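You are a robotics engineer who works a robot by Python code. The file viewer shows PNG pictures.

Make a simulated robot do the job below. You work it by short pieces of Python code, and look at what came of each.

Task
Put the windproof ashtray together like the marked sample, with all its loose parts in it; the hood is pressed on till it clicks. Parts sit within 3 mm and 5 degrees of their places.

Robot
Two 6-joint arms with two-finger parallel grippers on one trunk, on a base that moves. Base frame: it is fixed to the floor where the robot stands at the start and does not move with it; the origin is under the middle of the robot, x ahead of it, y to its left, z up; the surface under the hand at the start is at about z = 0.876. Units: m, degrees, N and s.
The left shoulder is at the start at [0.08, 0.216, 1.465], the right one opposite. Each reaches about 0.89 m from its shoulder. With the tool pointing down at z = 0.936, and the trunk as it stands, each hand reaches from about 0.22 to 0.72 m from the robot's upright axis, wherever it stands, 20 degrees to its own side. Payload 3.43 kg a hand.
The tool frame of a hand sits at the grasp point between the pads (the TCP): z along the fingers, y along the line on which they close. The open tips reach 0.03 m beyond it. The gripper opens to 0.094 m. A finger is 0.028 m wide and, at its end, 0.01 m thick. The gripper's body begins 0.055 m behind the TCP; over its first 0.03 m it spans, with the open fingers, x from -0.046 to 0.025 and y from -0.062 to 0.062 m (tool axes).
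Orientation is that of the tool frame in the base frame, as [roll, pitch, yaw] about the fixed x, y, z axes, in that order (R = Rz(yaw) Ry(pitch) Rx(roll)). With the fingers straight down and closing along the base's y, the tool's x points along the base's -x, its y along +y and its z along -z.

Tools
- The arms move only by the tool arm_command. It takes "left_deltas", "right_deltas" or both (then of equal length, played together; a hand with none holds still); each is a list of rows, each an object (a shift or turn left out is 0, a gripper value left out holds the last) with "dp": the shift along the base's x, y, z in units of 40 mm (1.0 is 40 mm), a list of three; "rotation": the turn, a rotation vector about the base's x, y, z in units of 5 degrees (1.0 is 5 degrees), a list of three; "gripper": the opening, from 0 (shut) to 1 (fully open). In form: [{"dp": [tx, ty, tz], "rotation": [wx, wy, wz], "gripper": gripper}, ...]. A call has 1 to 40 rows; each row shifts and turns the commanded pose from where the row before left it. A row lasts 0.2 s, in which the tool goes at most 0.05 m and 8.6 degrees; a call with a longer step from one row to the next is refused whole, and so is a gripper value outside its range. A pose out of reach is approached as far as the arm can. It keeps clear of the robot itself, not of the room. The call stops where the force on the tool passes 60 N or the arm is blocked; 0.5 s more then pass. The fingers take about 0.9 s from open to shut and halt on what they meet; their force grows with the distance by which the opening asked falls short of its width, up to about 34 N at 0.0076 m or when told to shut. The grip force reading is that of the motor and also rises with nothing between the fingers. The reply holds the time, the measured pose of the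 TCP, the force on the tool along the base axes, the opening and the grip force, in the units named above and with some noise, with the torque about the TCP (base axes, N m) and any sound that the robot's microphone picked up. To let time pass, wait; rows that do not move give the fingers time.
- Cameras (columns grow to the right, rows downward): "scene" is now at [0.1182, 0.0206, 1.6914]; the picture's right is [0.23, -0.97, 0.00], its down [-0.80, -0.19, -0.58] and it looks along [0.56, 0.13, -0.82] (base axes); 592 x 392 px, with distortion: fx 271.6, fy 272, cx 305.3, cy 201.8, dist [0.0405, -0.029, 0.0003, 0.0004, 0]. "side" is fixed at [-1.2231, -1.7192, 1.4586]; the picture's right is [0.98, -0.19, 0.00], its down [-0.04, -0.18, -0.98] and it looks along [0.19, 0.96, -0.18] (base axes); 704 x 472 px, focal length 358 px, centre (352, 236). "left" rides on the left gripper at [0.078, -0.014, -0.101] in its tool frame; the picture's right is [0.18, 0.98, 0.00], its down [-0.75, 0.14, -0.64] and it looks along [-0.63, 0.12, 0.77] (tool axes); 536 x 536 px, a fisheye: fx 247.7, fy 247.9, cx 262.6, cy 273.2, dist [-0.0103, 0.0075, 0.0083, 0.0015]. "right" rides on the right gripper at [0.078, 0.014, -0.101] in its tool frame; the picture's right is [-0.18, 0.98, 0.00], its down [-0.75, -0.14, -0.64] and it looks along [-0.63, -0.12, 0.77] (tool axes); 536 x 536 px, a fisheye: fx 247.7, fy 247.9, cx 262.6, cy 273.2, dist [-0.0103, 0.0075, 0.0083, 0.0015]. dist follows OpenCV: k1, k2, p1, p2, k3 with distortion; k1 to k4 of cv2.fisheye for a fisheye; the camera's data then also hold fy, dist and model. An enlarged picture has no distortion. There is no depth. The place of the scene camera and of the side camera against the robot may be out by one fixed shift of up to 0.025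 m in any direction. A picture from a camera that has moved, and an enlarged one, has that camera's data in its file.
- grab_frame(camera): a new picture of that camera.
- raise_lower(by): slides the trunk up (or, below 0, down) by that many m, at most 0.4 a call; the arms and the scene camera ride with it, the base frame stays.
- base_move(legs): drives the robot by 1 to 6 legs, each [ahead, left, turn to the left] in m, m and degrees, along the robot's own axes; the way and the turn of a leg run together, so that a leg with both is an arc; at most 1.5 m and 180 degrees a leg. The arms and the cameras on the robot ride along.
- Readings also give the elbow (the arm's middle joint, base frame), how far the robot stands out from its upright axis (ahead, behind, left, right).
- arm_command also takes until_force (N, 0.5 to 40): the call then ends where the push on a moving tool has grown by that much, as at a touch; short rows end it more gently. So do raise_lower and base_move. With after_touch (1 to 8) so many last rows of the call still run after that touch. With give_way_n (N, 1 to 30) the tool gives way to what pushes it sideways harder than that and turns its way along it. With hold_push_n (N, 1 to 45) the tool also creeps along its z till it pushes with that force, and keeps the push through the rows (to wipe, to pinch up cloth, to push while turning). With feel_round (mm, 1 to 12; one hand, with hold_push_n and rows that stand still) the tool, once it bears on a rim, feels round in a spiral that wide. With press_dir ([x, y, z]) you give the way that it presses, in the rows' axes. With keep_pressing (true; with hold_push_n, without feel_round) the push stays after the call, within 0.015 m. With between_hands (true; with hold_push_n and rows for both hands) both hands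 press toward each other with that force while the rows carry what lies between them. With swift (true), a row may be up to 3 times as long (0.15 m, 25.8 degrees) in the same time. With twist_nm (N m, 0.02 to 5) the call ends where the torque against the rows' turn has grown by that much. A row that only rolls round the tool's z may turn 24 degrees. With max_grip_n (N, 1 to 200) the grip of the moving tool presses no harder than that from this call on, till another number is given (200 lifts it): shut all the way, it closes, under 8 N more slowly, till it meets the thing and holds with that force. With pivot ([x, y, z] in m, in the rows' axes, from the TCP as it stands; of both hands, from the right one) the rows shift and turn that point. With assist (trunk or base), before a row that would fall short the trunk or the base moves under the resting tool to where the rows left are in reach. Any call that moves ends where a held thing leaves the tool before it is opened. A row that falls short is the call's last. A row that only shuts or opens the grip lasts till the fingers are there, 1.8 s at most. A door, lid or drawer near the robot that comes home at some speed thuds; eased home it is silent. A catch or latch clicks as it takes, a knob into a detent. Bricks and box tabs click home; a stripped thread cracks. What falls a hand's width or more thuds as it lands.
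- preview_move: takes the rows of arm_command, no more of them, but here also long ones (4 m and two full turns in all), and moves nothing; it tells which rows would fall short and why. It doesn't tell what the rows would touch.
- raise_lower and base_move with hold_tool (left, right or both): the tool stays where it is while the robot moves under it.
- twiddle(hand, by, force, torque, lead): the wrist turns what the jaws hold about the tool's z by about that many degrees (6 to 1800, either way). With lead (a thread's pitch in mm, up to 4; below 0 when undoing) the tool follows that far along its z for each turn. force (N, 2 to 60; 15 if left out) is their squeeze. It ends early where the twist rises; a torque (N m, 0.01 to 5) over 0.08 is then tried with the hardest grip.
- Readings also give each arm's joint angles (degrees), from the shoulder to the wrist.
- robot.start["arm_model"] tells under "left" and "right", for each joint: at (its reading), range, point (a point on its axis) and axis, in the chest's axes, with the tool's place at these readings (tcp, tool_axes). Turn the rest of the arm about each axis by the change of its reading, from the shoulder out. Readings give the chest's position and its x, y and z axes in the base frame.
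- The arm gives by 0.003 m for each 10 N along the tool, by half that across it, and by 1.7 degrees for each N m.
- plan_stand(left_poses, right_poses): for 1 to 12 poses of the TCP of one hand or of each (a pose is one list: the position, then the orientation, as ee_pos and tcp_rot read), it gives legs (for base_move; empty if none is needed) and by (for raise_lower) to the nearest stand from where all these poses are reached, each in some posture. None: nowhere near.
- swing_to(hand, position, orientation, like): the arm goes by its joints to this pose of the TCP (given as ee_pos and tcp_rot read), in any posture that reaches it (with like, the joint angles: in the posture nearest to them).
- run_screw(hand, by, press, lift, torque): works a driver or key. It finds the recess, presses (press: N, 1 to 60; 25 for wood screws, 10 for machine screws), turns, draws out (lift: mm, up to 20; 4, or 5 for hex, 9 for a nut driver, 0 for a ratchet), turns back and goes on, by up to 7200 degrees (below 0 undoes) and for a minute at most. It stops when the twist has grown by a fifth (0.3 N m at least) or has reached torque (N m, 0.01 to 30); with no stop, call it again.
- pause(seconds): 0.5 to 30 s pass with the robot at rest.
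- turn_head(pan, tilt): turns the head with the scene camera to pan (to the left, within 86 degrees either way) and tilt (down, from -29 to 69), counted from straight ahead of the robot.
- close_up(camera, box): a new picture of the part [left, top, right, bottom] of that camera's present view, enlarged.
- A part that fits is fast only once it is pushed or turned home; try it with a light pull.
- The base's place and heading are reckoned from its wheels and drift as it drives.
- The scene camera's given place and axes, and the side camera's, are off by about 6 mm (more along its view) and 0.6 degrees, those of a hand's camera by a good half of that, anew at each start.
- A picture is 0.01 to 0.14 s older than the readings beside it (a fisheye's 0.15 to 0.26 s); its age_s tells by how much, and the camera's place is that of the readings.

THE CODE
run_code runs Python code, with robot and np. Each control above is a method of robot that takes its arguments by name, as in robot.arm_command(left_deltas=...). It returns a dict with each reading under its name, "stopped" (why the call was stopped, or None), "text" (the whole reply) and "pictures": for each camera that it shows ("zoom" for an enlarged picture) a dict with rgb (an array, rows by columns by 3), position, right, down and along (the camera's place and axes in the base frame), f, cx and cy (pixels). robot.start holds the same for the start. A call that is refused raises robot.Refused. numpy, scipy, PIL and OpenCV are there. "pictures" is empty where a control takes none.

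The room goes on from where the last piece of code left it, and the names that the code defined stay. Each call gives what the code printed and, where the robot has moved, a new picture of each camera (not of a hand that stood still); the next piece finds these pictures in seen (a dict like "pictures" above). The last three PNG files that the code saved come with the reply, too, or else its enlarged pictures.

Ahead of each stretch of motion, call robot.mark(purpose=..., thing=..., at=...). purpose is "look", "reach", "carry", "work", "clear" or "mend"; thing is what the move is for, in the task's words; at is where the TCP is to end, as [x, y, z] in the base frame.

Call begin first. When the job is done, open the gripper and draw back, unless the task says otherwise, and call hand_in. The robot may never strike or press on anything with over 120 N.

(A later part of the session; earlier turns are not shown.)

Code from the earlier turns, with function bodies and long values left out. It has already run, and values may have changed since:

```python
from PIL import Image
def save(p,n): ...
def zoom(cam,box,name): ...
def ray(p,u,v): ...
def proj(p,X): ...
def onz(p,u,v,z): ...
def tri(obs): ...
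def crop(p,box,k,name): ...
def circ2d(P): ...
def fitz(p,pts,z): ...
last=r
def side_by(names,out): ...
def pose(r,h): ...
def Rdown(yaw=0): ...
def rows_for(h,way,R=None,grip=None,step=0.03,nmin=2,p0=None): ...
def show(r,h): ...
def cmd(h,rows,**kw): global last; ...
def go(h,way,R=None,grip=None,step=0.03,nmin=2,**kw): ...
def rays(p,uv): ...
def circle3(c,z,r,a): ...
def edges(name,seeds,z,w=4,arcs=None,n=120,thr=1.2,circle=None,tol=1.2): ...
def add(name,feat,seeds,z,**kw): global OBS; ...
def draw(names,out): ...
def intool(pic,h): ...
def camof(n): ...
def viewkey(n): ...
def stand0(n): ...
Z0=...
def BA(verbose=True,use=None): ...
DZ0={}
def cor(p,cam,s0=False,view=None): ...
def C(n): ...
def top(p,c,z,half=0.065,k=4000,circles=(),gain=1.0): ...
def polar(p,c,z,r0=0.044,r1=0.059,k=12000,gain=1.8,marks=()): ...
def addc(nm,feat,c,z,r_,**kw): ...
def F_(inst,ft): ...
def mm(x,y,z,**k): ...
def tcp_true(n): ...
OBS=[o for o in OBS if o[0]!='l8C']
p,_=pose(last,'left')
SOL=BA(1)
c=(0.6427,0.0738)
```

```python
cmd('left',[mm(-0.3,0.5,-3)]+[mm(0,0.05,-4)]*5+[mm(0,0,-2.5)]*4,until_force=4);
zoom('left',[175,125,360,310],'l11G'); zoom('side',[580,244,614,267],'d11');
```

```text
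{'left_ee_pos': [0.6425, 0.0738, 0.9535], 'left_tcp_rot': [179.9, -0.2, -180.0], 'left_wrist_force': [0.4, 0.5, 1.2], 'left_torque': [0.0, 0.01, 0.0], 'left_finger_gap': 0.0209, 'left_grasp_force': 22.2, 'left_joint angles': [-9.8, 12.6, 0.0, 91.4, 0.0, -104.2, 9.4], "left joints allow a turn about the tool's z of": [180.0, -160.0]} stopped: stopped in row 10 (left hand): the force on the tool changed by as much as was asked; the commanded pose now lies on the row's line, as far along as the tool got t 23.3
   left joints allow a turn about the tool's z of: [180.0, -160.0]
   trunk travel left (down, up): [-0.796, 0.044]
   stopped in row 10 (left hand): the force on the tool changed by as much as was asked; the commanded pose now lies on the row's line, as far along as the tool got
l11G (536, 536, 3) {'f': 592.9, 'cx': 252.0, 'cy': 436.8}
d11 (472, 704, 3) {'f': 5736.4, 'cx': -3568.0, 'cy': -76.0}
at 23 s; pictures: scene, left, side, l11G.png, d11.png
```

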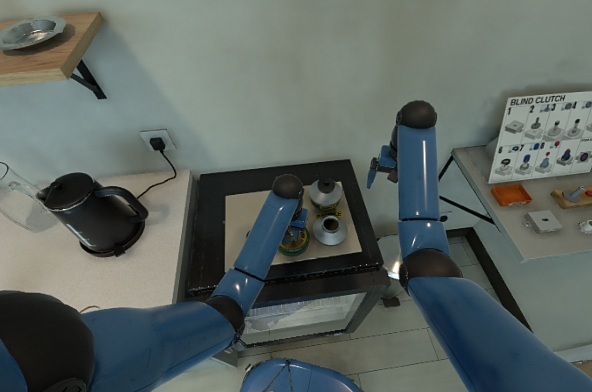

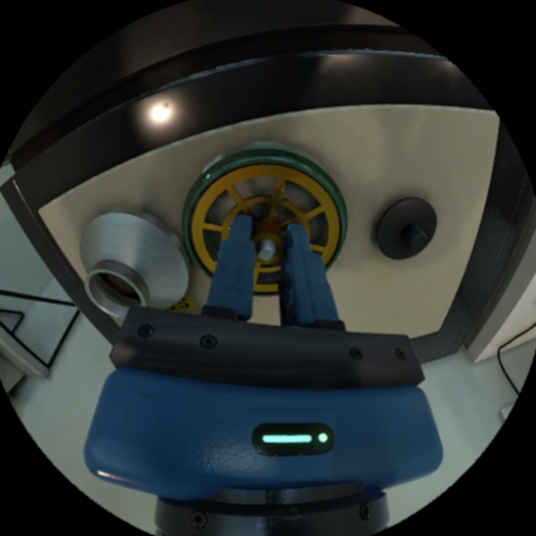

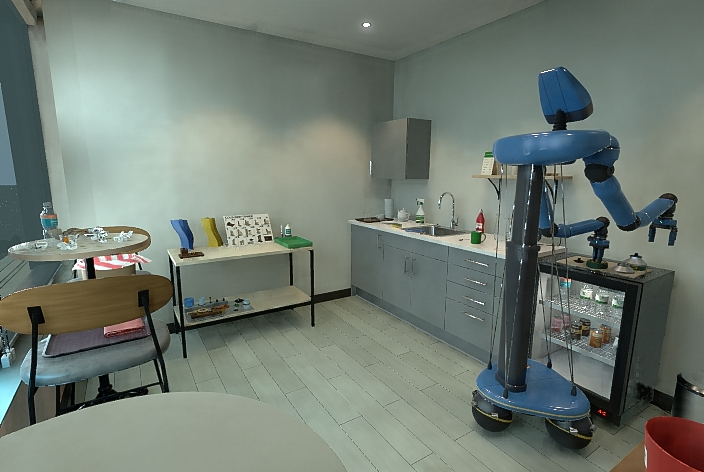

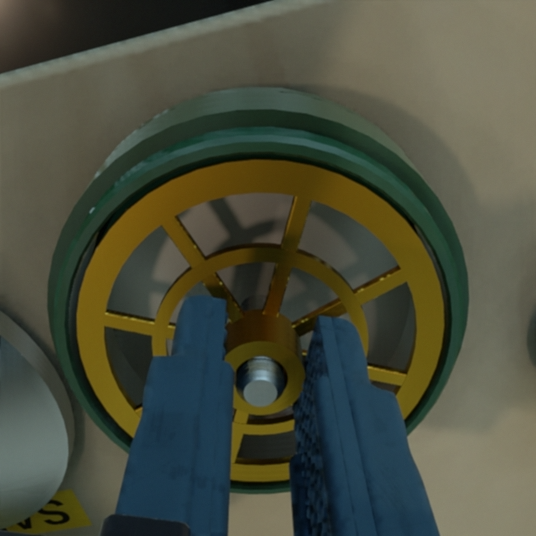

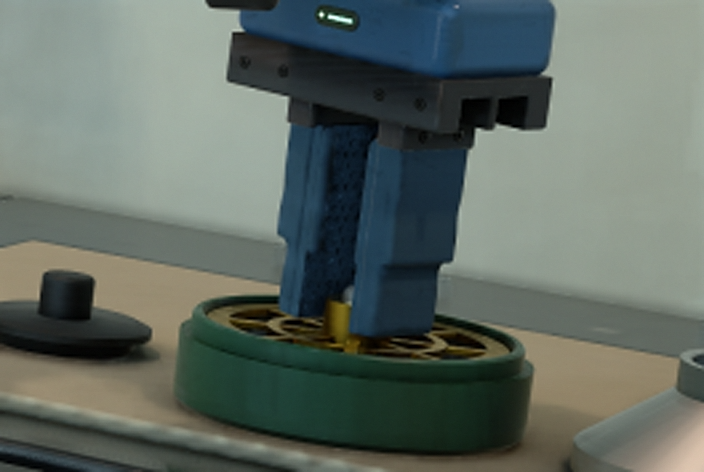

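```python
Z0.update({'hood.neck':0.924,'hood.skirt':0.899,'hood.foot':0.891,'hood.in':0.935})
for nm,neck,sk,ft in[('l10H',[(150,275),(180,260),(215,257),(270,268),(330,303),(365,345)],[(140,108),(215,94),(300,107),(400,162),(470,238),(510,330),(62,200),(80,290)],[(180,85),(235,79),(310,93),(400,142),(470,214)]),
                      ('l5H',[(145,268),(175,251),(212,247),(270,259),(330,297),(363,340)],[(140,98),(215,86),(300,100),(400,156),(470,235),(507,330),(62,200),(80,280)],[(180,77),(235,71),(310,86),(400,136),(470,210)])]:
    add(nm,'hood.neck',neck,0.924,arcs=[(70,210)],w=3); add(nm,'hood.skirt',sk,0.899,arcs=[(40,260)],w=3); add(nm,'hood.foot',ft,0.891,arcs=[(100,185)],w=3)
SOL=BA(0)
for ft in('out','neck','skirt','foot'): print(ft,F_('hood',ft))
draw(['l10H','l5H'],'a.png')
p,_=pose(last,'left')
for yaw in (0,-20,-35):
    rows=rows_for('left',[[p[0],p[1],1.0],[0.7075,-0.039,1.0],[0.7075,-0.039,0.956]],Rdown(yaw),0.83)
    print(yaw,robot.preview_move(left_deltas=rows+[mm(0,0,30),mm(0,0,35)])['text'])
```

```text
l10H hood.neck 47 [ 0.7098 -0.0348  0.0286] 0.11
l10H hood.skirt 73 [ 0.7108 -0.0356  0.0568] 0.23
l10H hood.foot 10 [ 0.7017 -0.0337  0.0485] 0.26
l5H hood.neck 47 [ 0.7082 -0.0336  0.0283] 0.11
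l5H hood.skirt 73 [ 0.7093 -0.0344  0.0562] 0.23
l5H hood.foot 7 [ 0.7017 -0.0333  0.0493] 0.11
out (array([ 0.7072, -0.0388, -0.    ]), np.float64(0.9362582838010971), np.float64(0.028795280460796466))
neck (array([ 0.7072, -0.0388, -0.    ]), np.float64(0.9243662213780133), np.float64(0.028747708099203347))
skirt (array([ 0.7072, -0.0388, -0.    ]), np.float64(0.9004754189599203), np.float64(0.05653704098285179))
foot (array([ 0.7072, -0.0388, -0.    ]), np.float64(0.8874886650433881), np.float64(0.05408213967273845))
0 every row is in reach
-20 every row is in reach
-35 every row is in reach
at 23 s; pictures: scene, side, a.png
```

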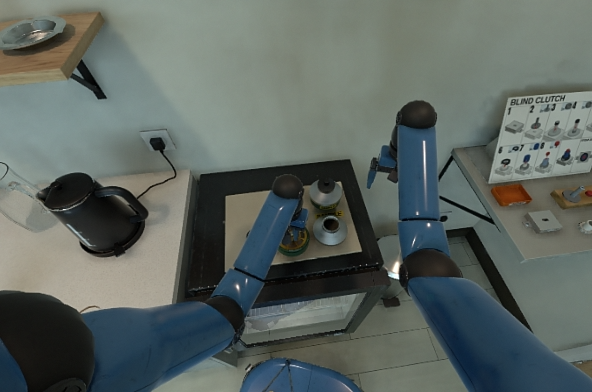

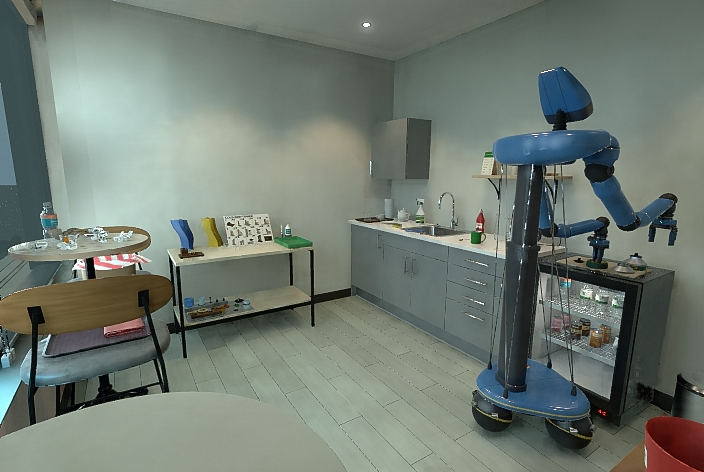

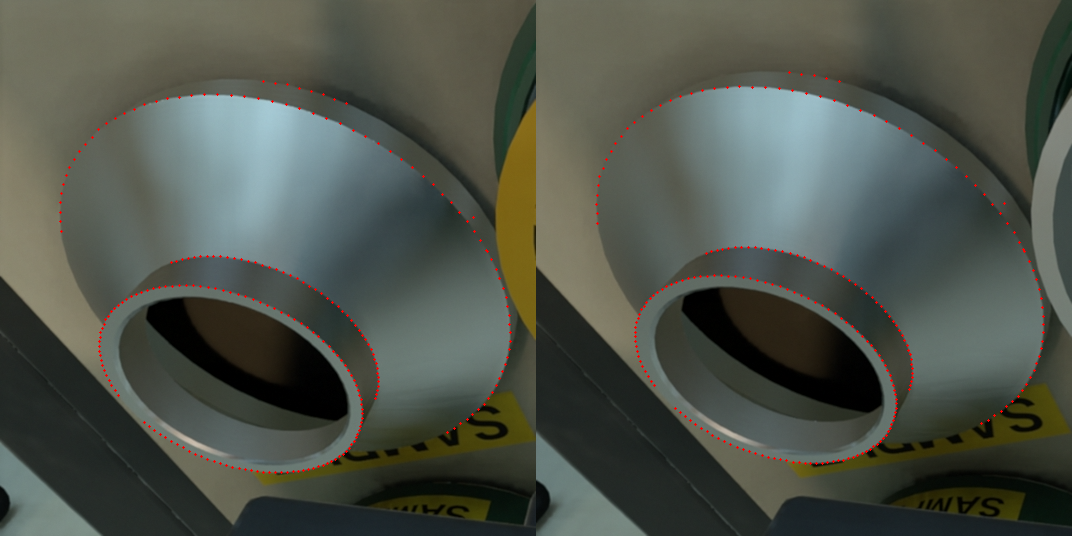

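```python
OBS=[o for o in OBS if o[1]!='hood.foot']
robot.mark(purpose='clear',thing='ashtray grate',at=[0.6425,0.0738,0.985])
cmd('left',[{'gripper':0.45}])
zoom('left',[175,125,360,310],'l12G')
robot.mark(purpose='reach',thing='ashtray hood',at=[0.7073,-0.039,0.9555])
p,_=pose(last,'left'); YAW=-25
rows=rows_for('left',[[p[0],p[1],0.997],[0.7073,-0.039,0.997],[0.7073,-0.039,0.973]],Rdown(YAW),0.85,step=0.028)
rows[0]['gripper']=0.45
cmd('left',rows)
zoom('left',[175,115,360,300],'l13H'); zoom('scene',[242,214,312,260],'s13B');
```

```text
{'left_ee_pos': [0.6427, 0.0738, 0.9532], 'left_tcp_rot': [179.9, -0.2, -180.0], 'left_wrist_force': [0.0, 0.1, 0.4], 'left_mean force': [-0.18, 0.04, -0.04], 'left_torque': [0.01, -0.03, 0.0], 'left_finger_gap': 0.0421, 'left_grasp_force': 0.2, 'left_joint angles': [-9.8, 12.7, 0.0, 91.2, 0.0, -104.1, 9.4], "left joints allow a turn about the tool's z of": [180.0, -160.0]} stopped: None t 24.3
   left joints allow a turn about the tool's z of: [180.0, -160.0]
   trunk travel left (down, up): [-0.796, 0.044]
l12G (536, 536, 3) {'f': 592.9, 'cx': 252.0, 'cy': 436.8}
{'left_ee_pos': [0.7096, -0.04, 0.9741], 'left_tcp_rot': [179.9, -0.1, 154.9], 'left_wrist_force': [0.3, -0.2, 0.2], 'left_torque': [0.02, 0.02, -0.02], 'left_finger_gap': 0.0804, 'left_grasp_force': 0.1, 'left_joint angles': [-20.9, 28.8, 0.0, 70.4, -0.1, -99.3, -4.4], "left joints allow a turn about the tool's z of": [160.0, -170.0]} stopped: None t 26.6
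   left joints allow a turn about the tool's z of: [160.0, -170.0]
   trunk travel left (down, up): [-0.796, 0.044]
l13H (536, 536, 3) {'f': 579.8, 'cx': 251.8, 'cy': 464.9}
s13B (393, 592, 3) {'f': 2298.5, 'cx': 534.9, 'cy': -101.0}
at 27 s; pictures: scene, left, side, l12G.png, l13H.png, s13B.png
```

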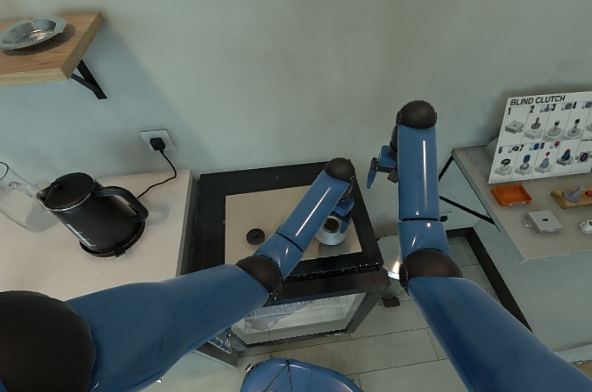

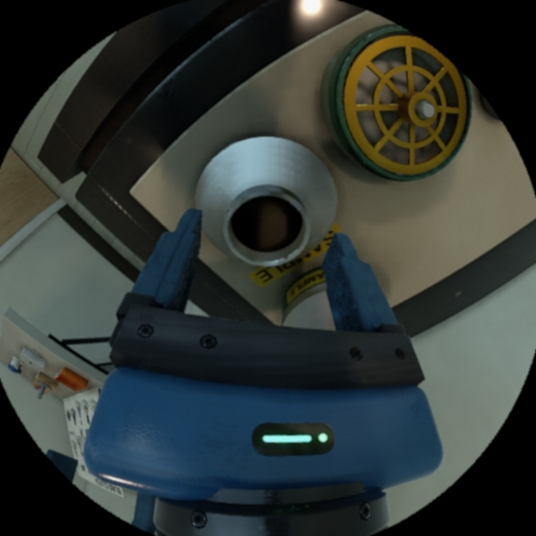

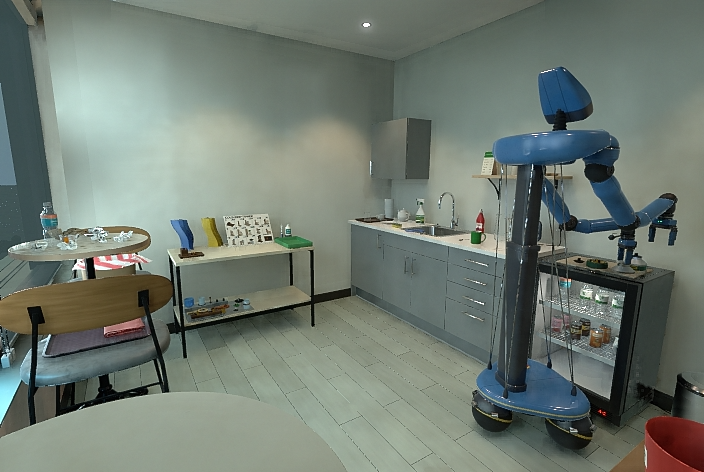

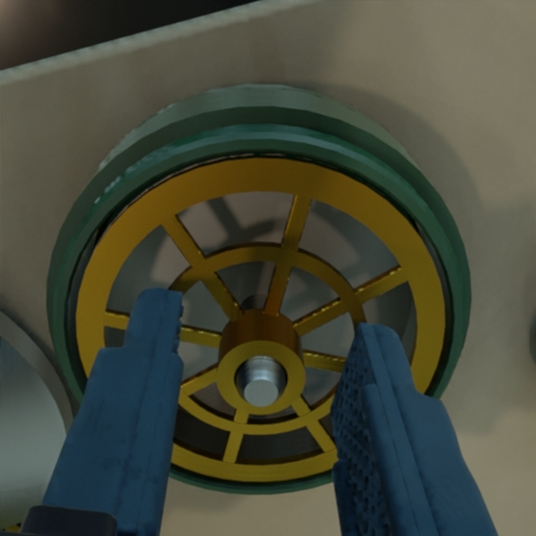

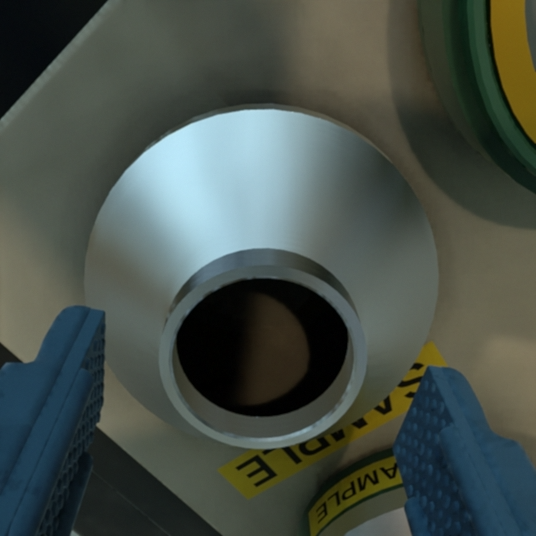

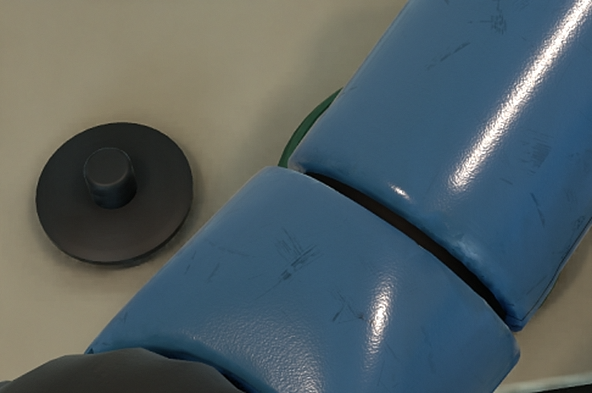

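```python
zoom('left',[335,55,455,180],'l13B')
add('l13H','hood.out',[(159,355),(262,265),(367,357),(265,448)],0.936,w=3)
add('l13H','hood.skirt',[(85,280),(265,109),(438,275),(125,175),(400,172)],0.90,w=3,arcs=[(60,300)])
DZ0['grate@in']=0.029
add('l12G','grate@in.out',[(76,320),(445,320),(262,482),(120,212),(405,215)],0.922,arcs=[(-110,110)],w=3)
add('l12G','grate@in.hub',[(218,378),(305,378),(262,341),(262,414)],0.935,n=40,w=3)
SOL=BA(0)
addc('l13B','grate@in.out',*F_('grate@in','out'),arcs=[(10,160)],w=4); addc('l13B','grate@in.hub',*F_('grate@in','hub'),n=40,w=3)
SOL=BA(1)
print(tcp_true('l13H'))
c=(0.6425,0.0735)
Image.fromarray(np.vstack([polar(C(n),c,0.9257,marks=[0.049,0.051,0.056]) for n in('l13B','l12G','l2B')])).save('c.png')
draw(['l13H','l13B'],'a.png')
```

```text
l13B (536, 536, 3) {'f': 293.3, 'cx': -93.1, 'cy': 628.8}
l13H hood.out 117 [ 0.7104 -0.0367  0.0284] 0.22
l13H hood.skirt 69 [ 0.7107 -0.0368  0.056 ] 0.23
l12G grate@in.out 41 [0.6453 0.0776 0.0474] 0.14
l12G grate@in.hub 37 [0.6453 0.0776 0.0109] 0.2
l13B grate@in.out 50 [0.6464 0.0736 0.0464] 0.09
l13B grate@in.hub 37 [0.6464 0.0733 0.0107] 0.23
left [-0.003  -0.0014 -0.0038 -0.001  -0.0033  0.0063] +- [0.3 0.5 1.6 0.6 1.  1.2]
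right [ 0.0001  0.0001  0.0075 -0.0063 -0.0022 -0.0075] +- [0.5 0.7 1.6 1.  1.2 1.3]
scene [0.0108 0.005  0.0089 0.0007 0.0031 0.001 ] +- [1.1 0.9 1.7 1.3 1.6 1.7]
side [-0.  0. -0. -0. -0. -0.] +- [15.  15.  22.5 10.  10.  10. ]
stand0 [ 0.0023 -0.001   0.      0.0007  0.0006  0.0022] +- [0.9 1.3 0.4 0.8 0.7 1.6]
fing [0.0134 0.0014 0.0299] +- [0.3 0.4 0.6]
('c', 'liner@0') [0.7803 0.13   0.    ] +- [1.  0.3 0. ]
('r', 'liner.out') [0.0475] +- [0.1]
('z', 'liner.out') [0.9124] +- [1.5]
('r', 'liner.in') [0.0437] +- [0.1]
('r', 'liner.tip') [0.004] +- [0.]
('z', 'liner.tip') [0.9343] +- [1.5]
('c', 'liner') [ 0.7438  0.1173 -0.    ] +- [0.9 0.3 0. ]
('c', 'grate') [ 0.7282  0.2389 -0.    ] +- [0.9 0.4 0. ]
('r', 'grate.out') [0.0475] +- [0.1]
('z', 'grate.out') [0.8935] +- [1.6]
('r', 'grate.hub') [0.011] +- [0.]
('z', 'grate.hub') [0.9065] +- [1.5]
('r', 'grate.hole') [0.0066] +- [0.]
('c', 'cap') [ 0.6261  0.1908 -0.    ] +- [0.9 0.3 0. ]
('r', 'cap.out') [0.0298] +- [0.1]
('z', 'cap.out') [0.9004] +- [1.6]
('c', 'liner@5') [0.6431 0.0741 0.0407] +- [0.9 0.3 0.1]
('c', 'hood') [ 0.7072 -0.0392  0.    ] +- [0.9 0.3 0. ]
('r', 'hood.out') [0.0289] +- [0.]
('z', 'hood.out') [0.9363] +- [1.5]
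('c', 'liner@in') [0.6424 0.0726 0.0081] +- [0.9 0.3 0.4]
('c', 'grate@10') [0.6426 0.0727 0.0576] +- [0.9 0.3 0.2]
('r', 'hood.neck') [0.0288] +- [0.1]
('z', 'hood.neck') [0.9243] +- [1.5]
('r', 'hood.skirt') [0.0567] +- [0.1]
('z', 'hood.skirt') [0.9004] +- [1.6]
('c', 'grate@in') [0.643  0.0736 0.03  ] +- [0.8 0.3 0.3]
cost 160.1117065685783 []
(array([ 0.7073, -0.0396,  0.9746]), array([ 0.7073, -0.0396,  0.9446]), array([ -0.0324,  -0.0271, -25.1003]))
at 27 s; pictures: l13B.png, c.png, a.png
```

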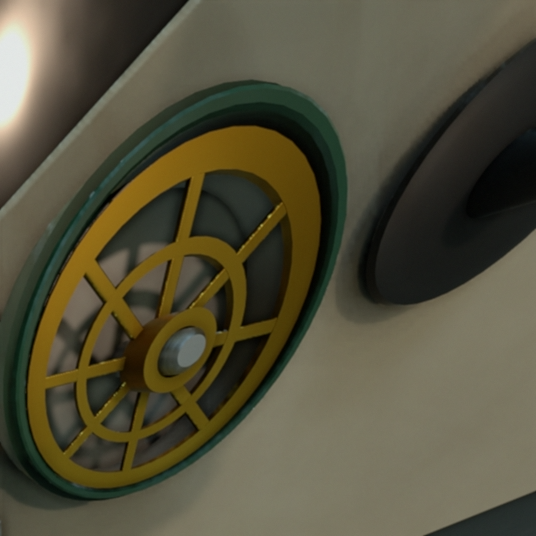

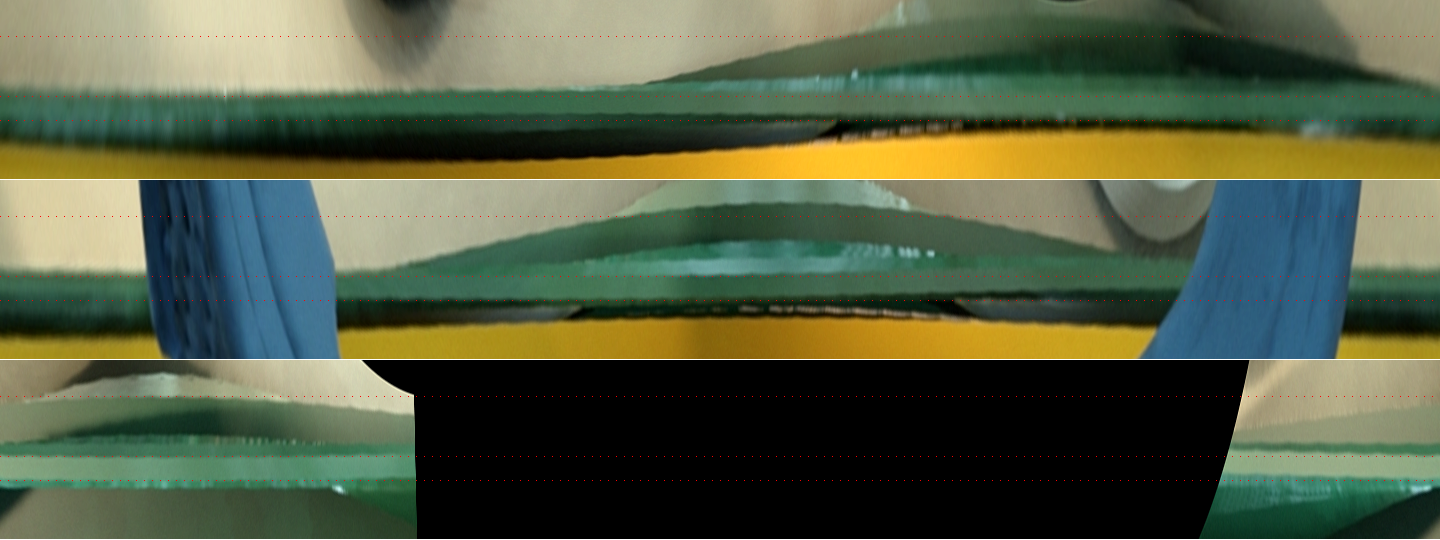

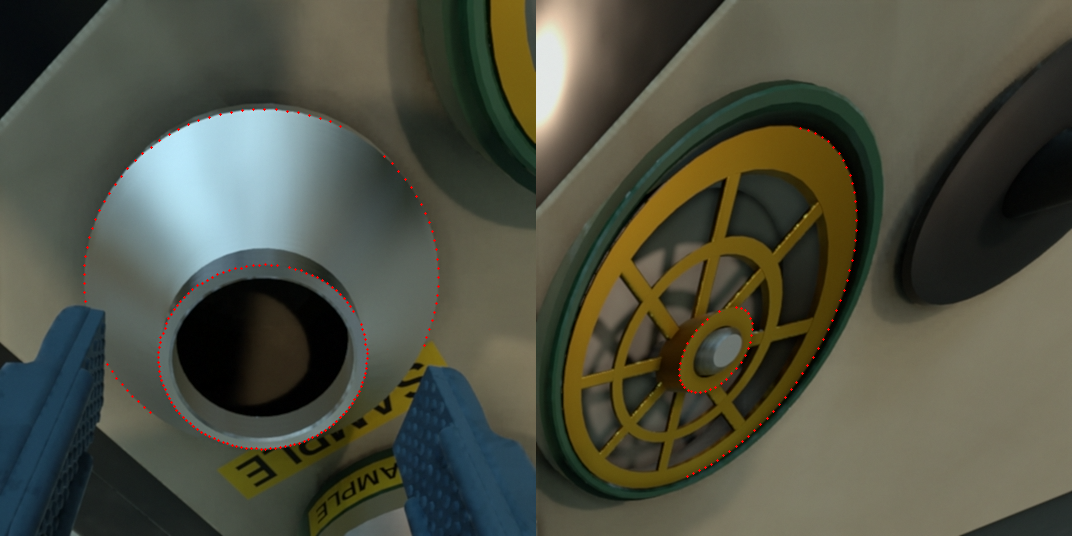

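```python
cmd('left',[mm(0,0.4,-7),mm(0,0,-7.5),mm(0,0,-4.2),{'gripper':0.0}],max_grip_n=40)
P14=last
zoom('left',[170,120,365,315],'l14H'); zoom('side',[606,250,644,276],'d14');
p,_=pose(last,'left')
way=[[p[0],p[1],1.005],[0.685,0.0,1.024],[0.655,0.052,1.018],[0.6428,0.0733,1.004],[0.6428,0.0733,0.996]]
rows=rows_for('left',way,None,step=0.022)
print(robot.preview_move(left_deltas=rows)['text'])
Q=p+np.cumsum([r['dp'] for r in rows],0)*0.04
print(np.c_[Q,np.hypot(Q[:,0]-0.6425,Q[:,1]-0.0735),Q[:,2]-p[2]+0.891])
```

```text
{'left_ee_pos': [0.7071, -0.0397, 0.956], 'left_tcp_rot': [180.0, -0.1, 154.9], 'left_wrist_force': [-0.6, 0.6, 0.9], 'left_torque': [-0.02, -0.05, 0.04], 'left_finger_gap': 0.0573, 'left_grasp_force': 34.1, 'left_joint angles': [-20.8, 28.6, 0.0, 67.5, 0.0, -96.2, -4.5], "left joints allow a turn about the tool's z of": [160.0, -170.0]} stopped: None t 28.6
   left joints allow a turn about the tool's z of: [160.0, -170.0]
   trunk travel left (down, up): [-0.796, 0.044]
l14H (536, 536, 3) {'f': 552.5, 'cx': 252.6, 'cy': 429.4}
d14 (472, 704, 3) {'f': 5736.4, 'cx': -4016.0, 'cy': -196.0}
every row is in reach
[[ 0.7071 -0.0397  0.9656  0.1303  0.9006]
 [ 0.707  -0.0396  0.9784  0.1302  0.9134]
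 [ 0.7061 -0.0378  0.9937  0.1282  0.9287]
 [ 0.7014 -0.0295  1.0079  0.1187  0.9429]
 [ 0.6934 -0.0152  1.0165  0.1023  0.9515]
 [ 0.6842  0.0012  1.0208  0.0835  0.9558]
 [ 0.6746  0.0179  1.0216  0.0642  0.9566]
 [ 0.6654  0.034   1.0199  0.0456  0.9549]
 [ 0.6568  0.0489  1.0168  0.0285  0.9518]
 [ 0.6496  0.0615  1.0118  0.014   0.9468]
 [ 0.6443  0.0707  1.0047  0.0033  0.9397]
 [ 0.6428  0.0733  0.996   0.0004  0.931 ]]
at 29 s; pictures: scene, left, side, l14H.png, d14.png
```

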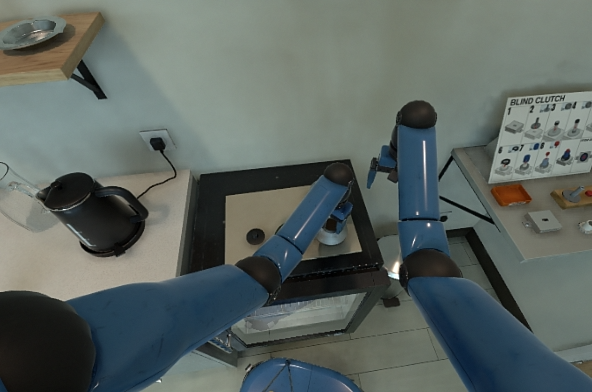

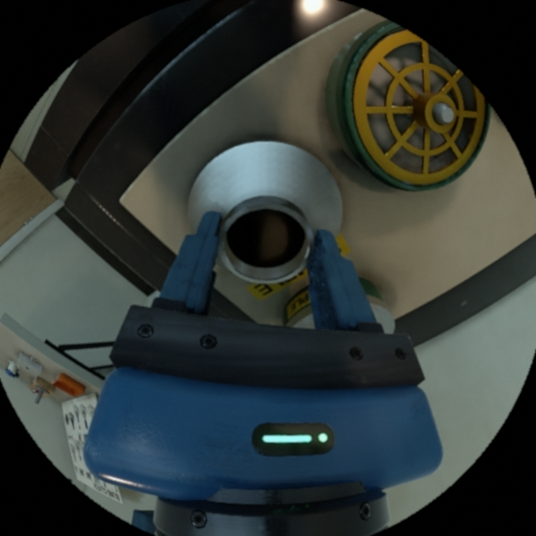

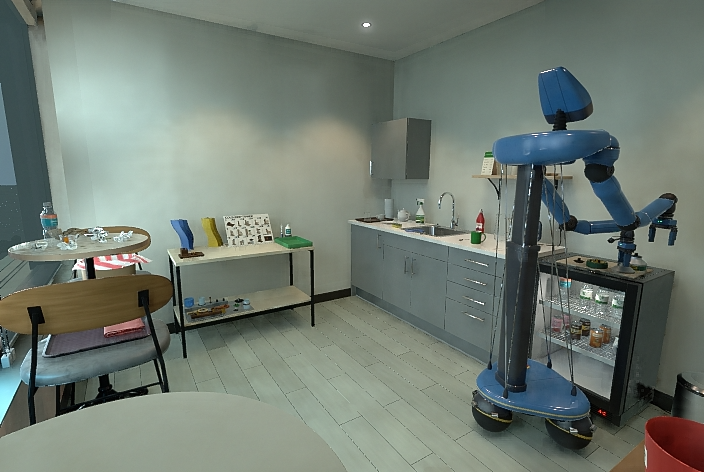

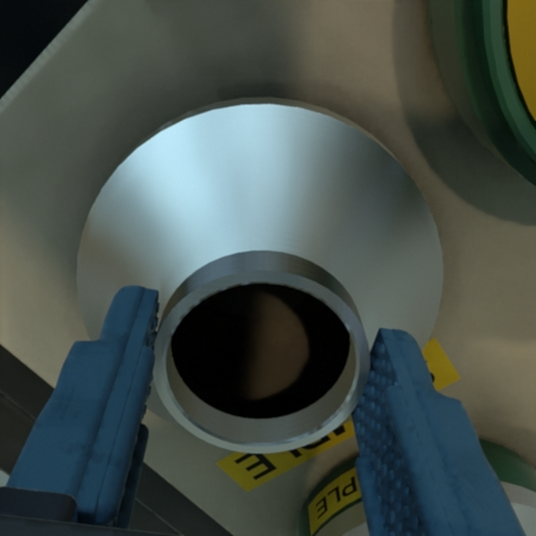

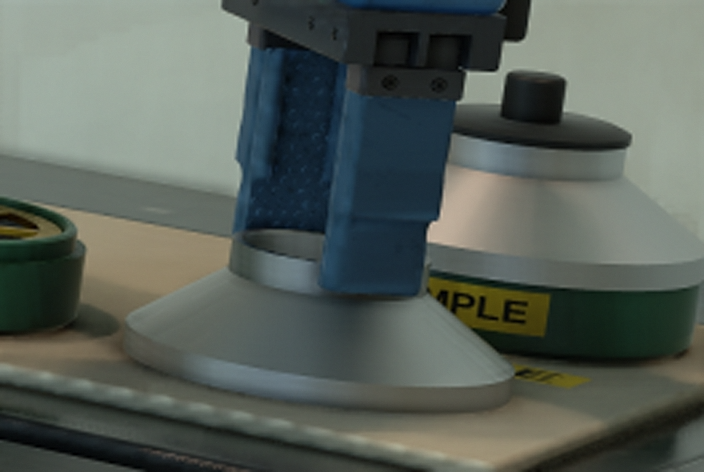

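```python
robot.mark(purpose='carry',thing='ashtray hood',at=[0.6428,0.0733,0.996])
cmd('left',rows)
zoom('left',[170,120,365,315],'l15H'); zoom('side',[578,244,614,269],'d15'); zoom('right',[410,30,475,95],'r15B');
```

```text
{'left_ee_pos': [0.643, 0.0761, 0.9975], 'left_tcp_rot': [180.0, -0.1, 154.9], 'left_wrist_force': [-0.1, -0.2, -1.2], 'left_torque': [-0.02, 0.0, 0.02], 'left_finger_gap': 0.0573, 'left_grasp_force': 33.8, 'left_joint angles': [-9.7, 13.9, 0.0, 97.4, -0.1, -111.3, -15.6], "left joints allow a turn about the tool's z of": [150.0, -180.0]} stopped: None t 31.5
   left joints allow a turn about the tool's z of: [150.0, -180.0]
   trunk travel left (down, up): [-0.796, 0.044]
l15H (536, 536, 3) {'f': 552.5, 'cx': 252.6, 'cy': 429.4}
d15 (472, 704, 3) {'f': 5736.4, 'cx': -3552.0, 'cy': -92.0}
r15B (536, 536, 3) {'f': 415.9, 'cx': -356.1, 'cy': 891.7}
at 32 s; pictures: scene, left, side, l15H.png, d15.png, r15B.png
```

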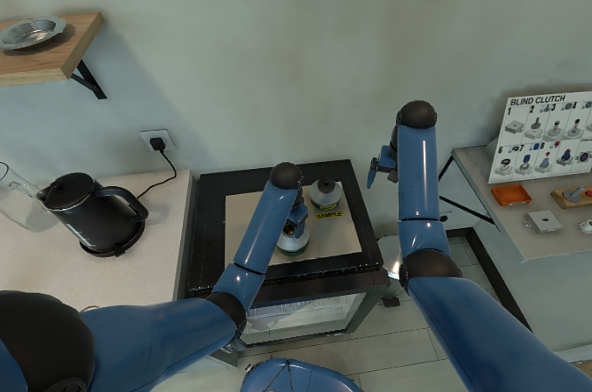

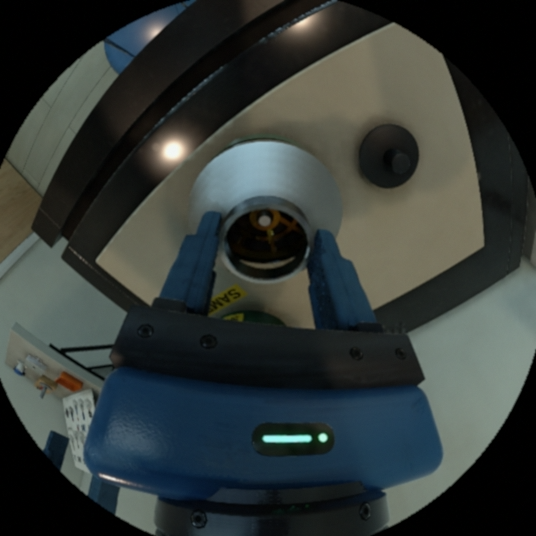

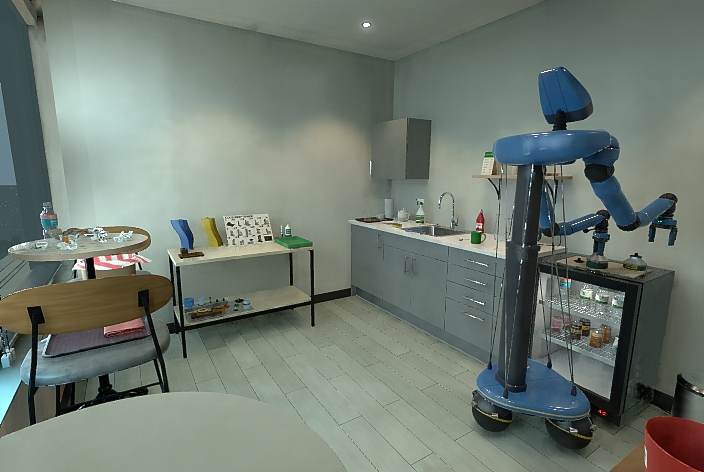

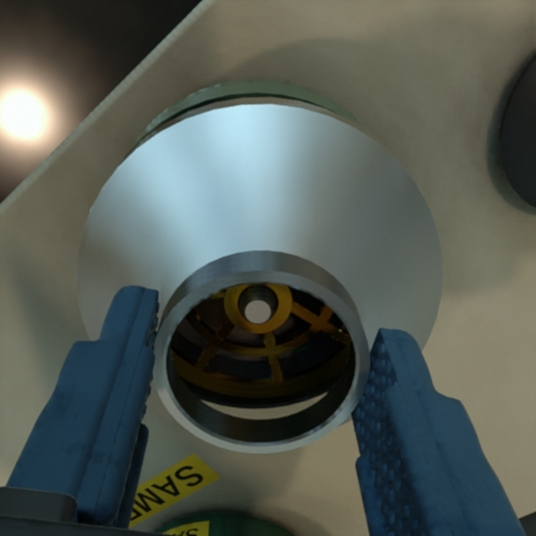

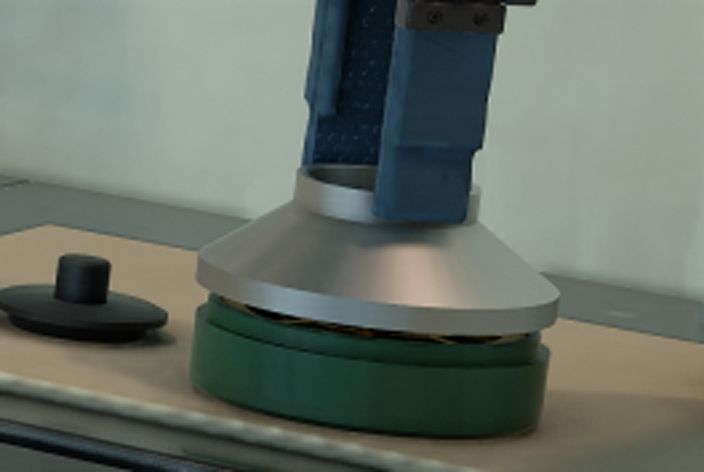

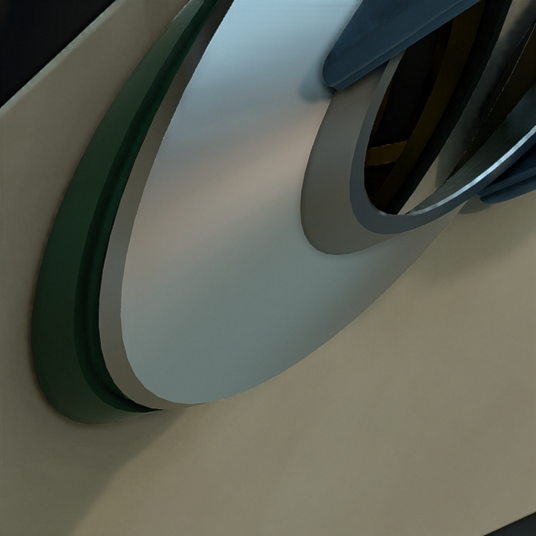

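```python
zoom('left',[353,118,425,192],'l15C'); zoom('left',[235,195,295,255],'l15P'); zoom('scene',[258,218,324,262],'s15B')
DZ0['hood@15']=0.041
add('l15H','hood@15.out',[(153,365),(260,270),(368,365),(262,452)],0.977,w=3)
add('l15H','hood@15.skirt',[(78,275),(262,104),(442,270),(120,172),(400,167)],0.941,w=3,arcs=[(60,260)])
add('r15B','hood@15.skirt',[(232,0),(170,125),(130,235),(123,340),(150,393),(200,403),(300,358),(400,272)],0.941,w=3)
addc('l15C','cap.out',*F_('cap','out'),arcs=[(-50,130)],w=8)
addc('l15P','liner@in.tip',*F_('liner@in','tip'),n=30,w=9)
SOL=BA(0)
for k in('hood@15','liner@in','grate@in','cap'): print(k,SOL[('c',k)])
print(tcp_true('l15H'))
for o in OBS:
    if o[0][1:3]=='15':
        inst,ft=o[1].split('.'); print(o[0],o[1],fitz(C(o[0]),o[2],F_(inst,ft)[1]))
draw(['l15H','r15B','l15P'],'a.png')
```

```text
l15C (536, 536, 3) {'f': 1026.7, 'cx': -409.0, 'cy': 902.7}
l15P (536, 536, 3) {'f': 1999.5, 'cx': 247.5, 'cy': 669.6}
s15B (393, 592, 3) {'f': 2430.0, 'cx': 423.8, 'cy': -144.6}
l15H hood@15.out 91 [0.6448 0.0774 0.0282] 0.19
l15H hood@15.skirt 65 [0.6452 0.0773 0.0557] 0.27
r15B hood@15.skirt 61 [0.6352 0.085  0.0586] 0.39
l15C cap.out 60 [0.6282 0.192  0.0294] 0.19
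l15P liner@in.tip 8 [0.6449 0.0755 0.0038] 0.43
hood@15 [0.6429 0.0743 0.0405]
liner@in [0.6425 0.0726 0.008 ]
grate@in [0.6431 0.0736 0.03  ]
cap [ 0.6262  0.1908 -0.    ]
(array([0.6428, 0.0749, 0.9963]), array([0.6429, 0.0749, 0.9663]), array([ -0.0574,  -0.0776, -24.9754]))
l15H hood@15.out (array([0.6429, 0.0743, 0.0289]), 5.382068944817697e-05)
l15H hood@15.skirt (array([0.6428, 0.0743, 0.0566]), 7.933721103729725e-05)
r15B hood@15.skirt (array([0.6428, 0.0743, 0.0567]), 4.8223300077849094e-05)
l15C cap.out (array([0.6262, 0.1908, 0.0298]), 2.914761996495609e-05)
l15P liner@in.tip (array([0.6425, 0.0725, 0.0039]), 3.902640758729581e-05)
at 32 s; pictures: l15P.png, s15B.png, a.png
```

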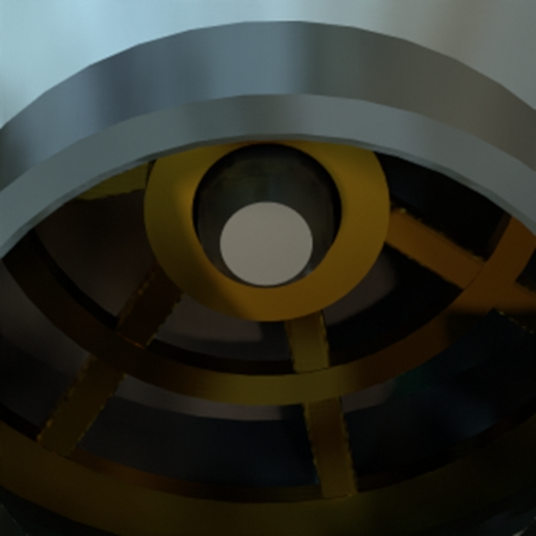

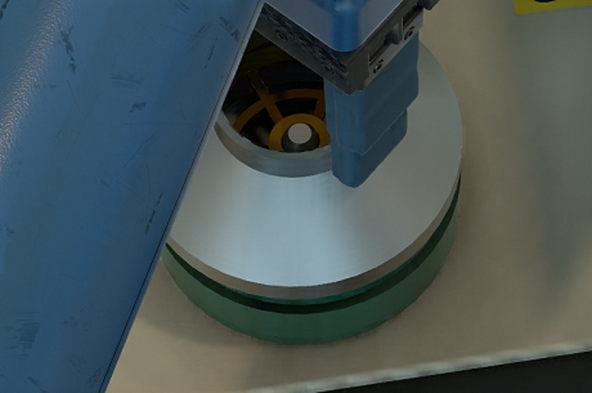

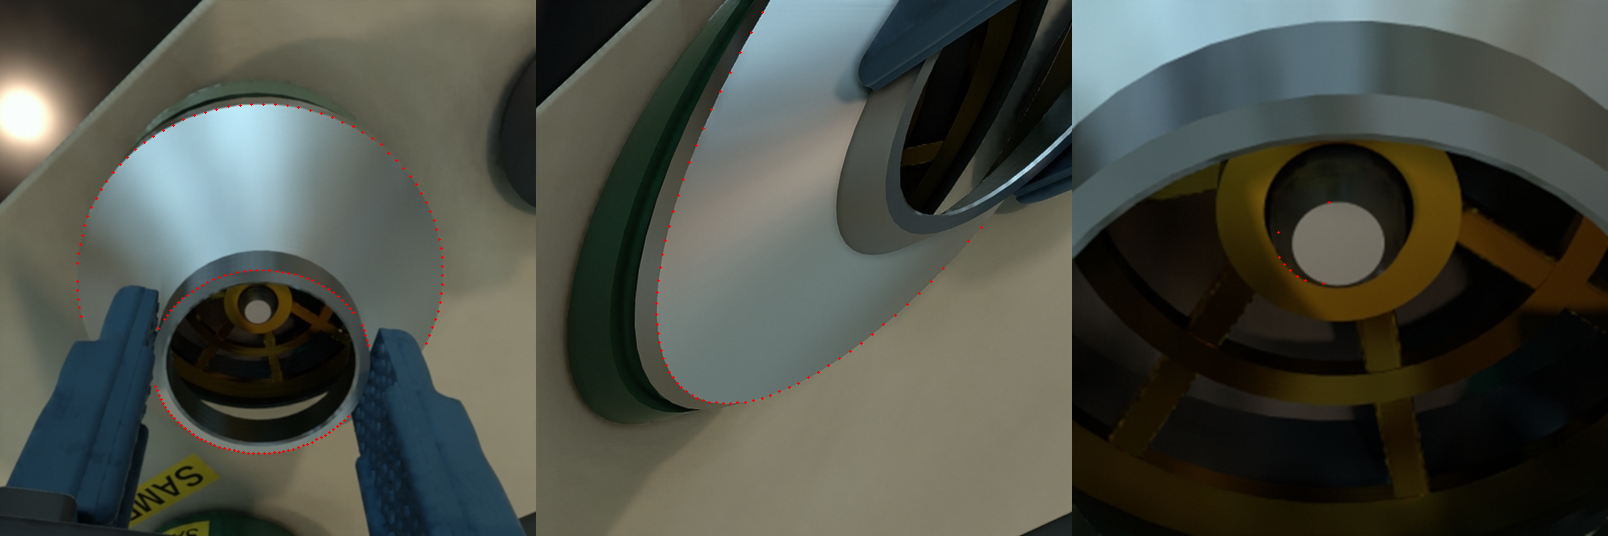

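```python
OBS=[o for o in OBS if o[0]!='l15P']
print('hub in this view',fitz(C('l15P'),[(144,205),(389,207),(268,321),(175,285),(360,283)],0.9365))
cmd('left',[mm(-0.3,-0.9,-2.5)]+[mm(0,0,-2.5)]*6,until_force=5);
zoom('left',[170,120,365,315],'l16H'); zoom('side',[578,244,614,269],'d16'); zoom('right',[410,30,475,95],'r16B');
```

```text
hub in this view (array([0.643 , 0.074 , 0.0109]), 5.15367145603335e-05)
{'left_ee_pos': [0.6418, 0.0744, 0.984], 'left_tcp_rot': [180.0, -0.1, 154.9], 'left_wrist_force': [-1.2, -0.1, -0.5], 'left_torque': [-0.01, 0.02, 0.01], 'left_finger_gap': 0.0573, 'left_grasp_force': 33.8, 'left_joint angles': [-9.8, 13.4, 0.0, 95.6, -0.1, -109.1, -15.5], "left joints allow a turn about the tool's z of": [150.0, -180.0]} stopped: stopped in row 7 (left hand): the force on the tool changed by as much as was asked; the commanded pose now lies on the row's line, as far along as the tool got t 33.5
   left joints allow a turn about the tool's z of: [150.0, -180.0]
   trunk travel left (down, up): [-0.796, 0.044]
   heard: snap
   stopped in row 7 (left hand): the force on the tool changed by as much as was asked; the commanded pose now lies on the row's line, as far along as the tool got
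l16H (536, 536, 3) {'f': 552.5, 'cx': 252.6, 'cy': 429.4}
d16 (472, 704, 3) {'f': 5736.4, 'cx': -3552.0, 'cy': -92.0}
r16B (536, 536, 3) {'f': 415.9, 'cx': -356.1, 'cy': 891.7}
at 33 s; pictures: scene, left, side, l16H.png, d16.png, r16B.png
```

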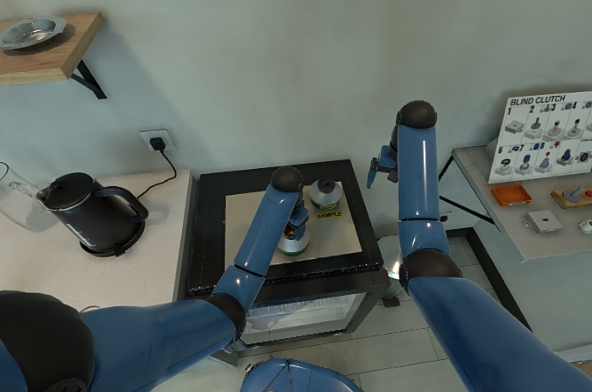

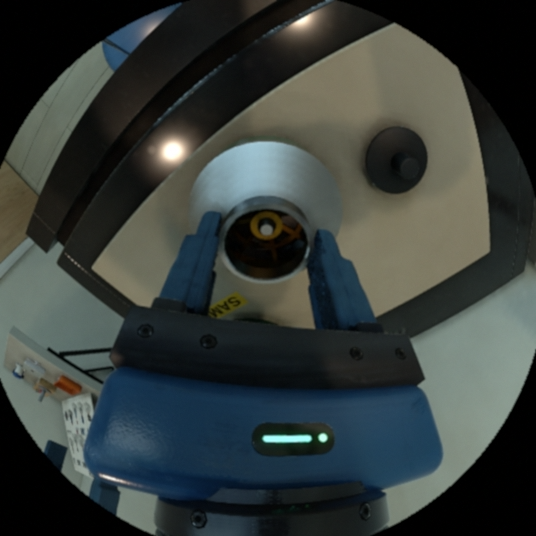

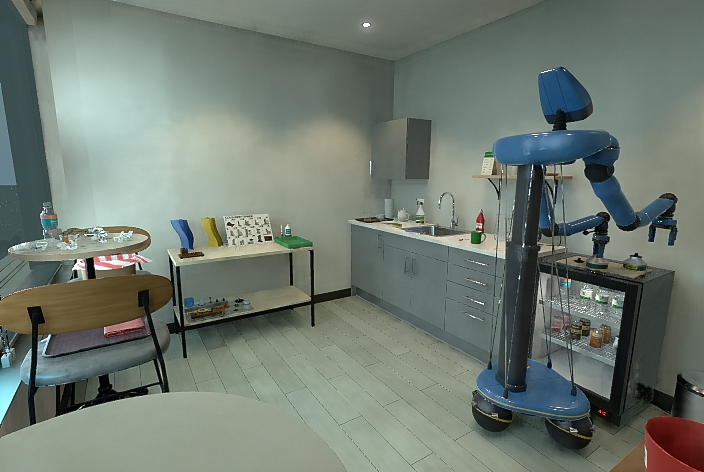

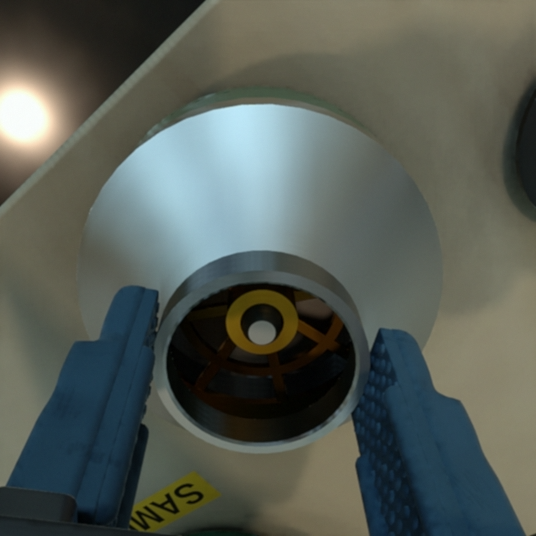

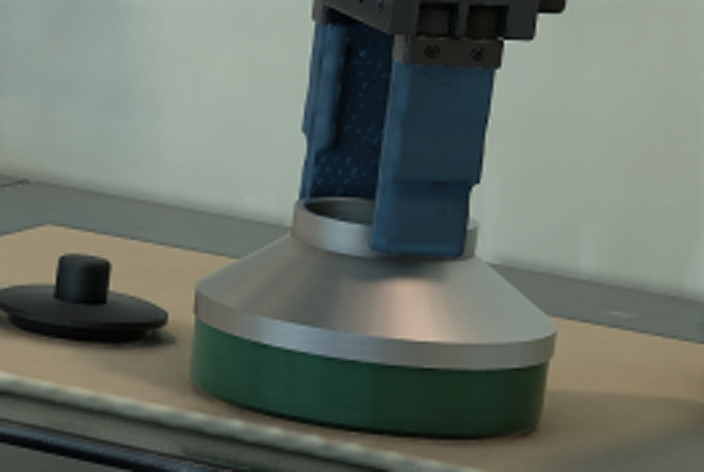

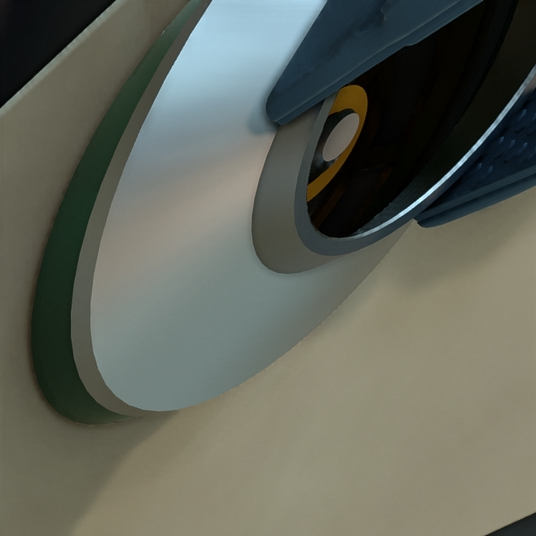

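```python
robot.mark(purpose='work',thing='ashtray hood',at=[0.6425,0.0738,0.983])
cmd('left',[mm(0,0,-2)]*4,until_force=15)
zoom('side',[578,244,614,269],'d17')
robot.mark(purpose='work',thing='ashtray hood',at=[0.6425,0.0738,0.988])
cmd('left',[mm(0,0,2.5),mm(0,0,2.5),{},{}])
zoom('side',[578,244,614,269],'d18');
```

```text
{'left_ee_pos': [0.6419, 0.0742, 0.9838], 'left_tcp_rot': [179.8, -0.2, 155.0], 'left_wrist_force': [-1.7, 0.8, -0.6], 'left_torque': [0.15, 0.01, 0.02], 'left_finger_gap': 0.0573, 'left_grasp_force': 34.0, 'left_joint angles': [-9.9, 13.4, 0.0, 95.5, -0.3, -109.1, -15.4], "left joints allow a turn about the tool's z of": [150.0, -180.0]} stopped: stopped in row 4 (left hand): the force on the tool changed by as much as was asked; the commanded pose now lies on the row's line, as far along as the tool got t 35.0
   left joints allow a turn about the tool's z of: [150.0, -180.0]
   trunk travel left (down, up): [-0.796, 0.044]
   stopped in row 4 (left hand): the force on the tool changed by as much as was asked; the commanded pose now lies on the row's line, as far along as the tool got
d17 (472, 704, 3) {'f': 5736.4, 'cx': -3552.0, 'cy': -92.0}
{'left_ee_pos': [0.6418, 0.0736, 0.9845], 'left_tcp_rot': [-180.0, -0.2, 154.9], 'left_wrist_force': [-0.5, 1.4, -8.8], 'left_mean force': [0.16, -0.09, -8.81], 'left_torque': [0.03, 0.01, 0.01], 'left_finger_gap': 0.0573, 'left_grasp_force': 33.8, 'left_joint angles': [-9.8, 13.5, 0.0, 95.8, 0.0, -109.5, -15.5], "left joints allow a turn about the tool's z of": [150.0, -180.0]} stopped: None t 35.9
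   left joints allow a turn about the tool's z of: [150.0, -180.0]
   trunk travel left (down, up): [-0.796, 0.044]
d18 (472, 704, 3) {'f': 5736.4, 'cx': -3552.0, 'cy': -92.0}
at 36 s; pictures: scene, side, d17.png, d18.png
```

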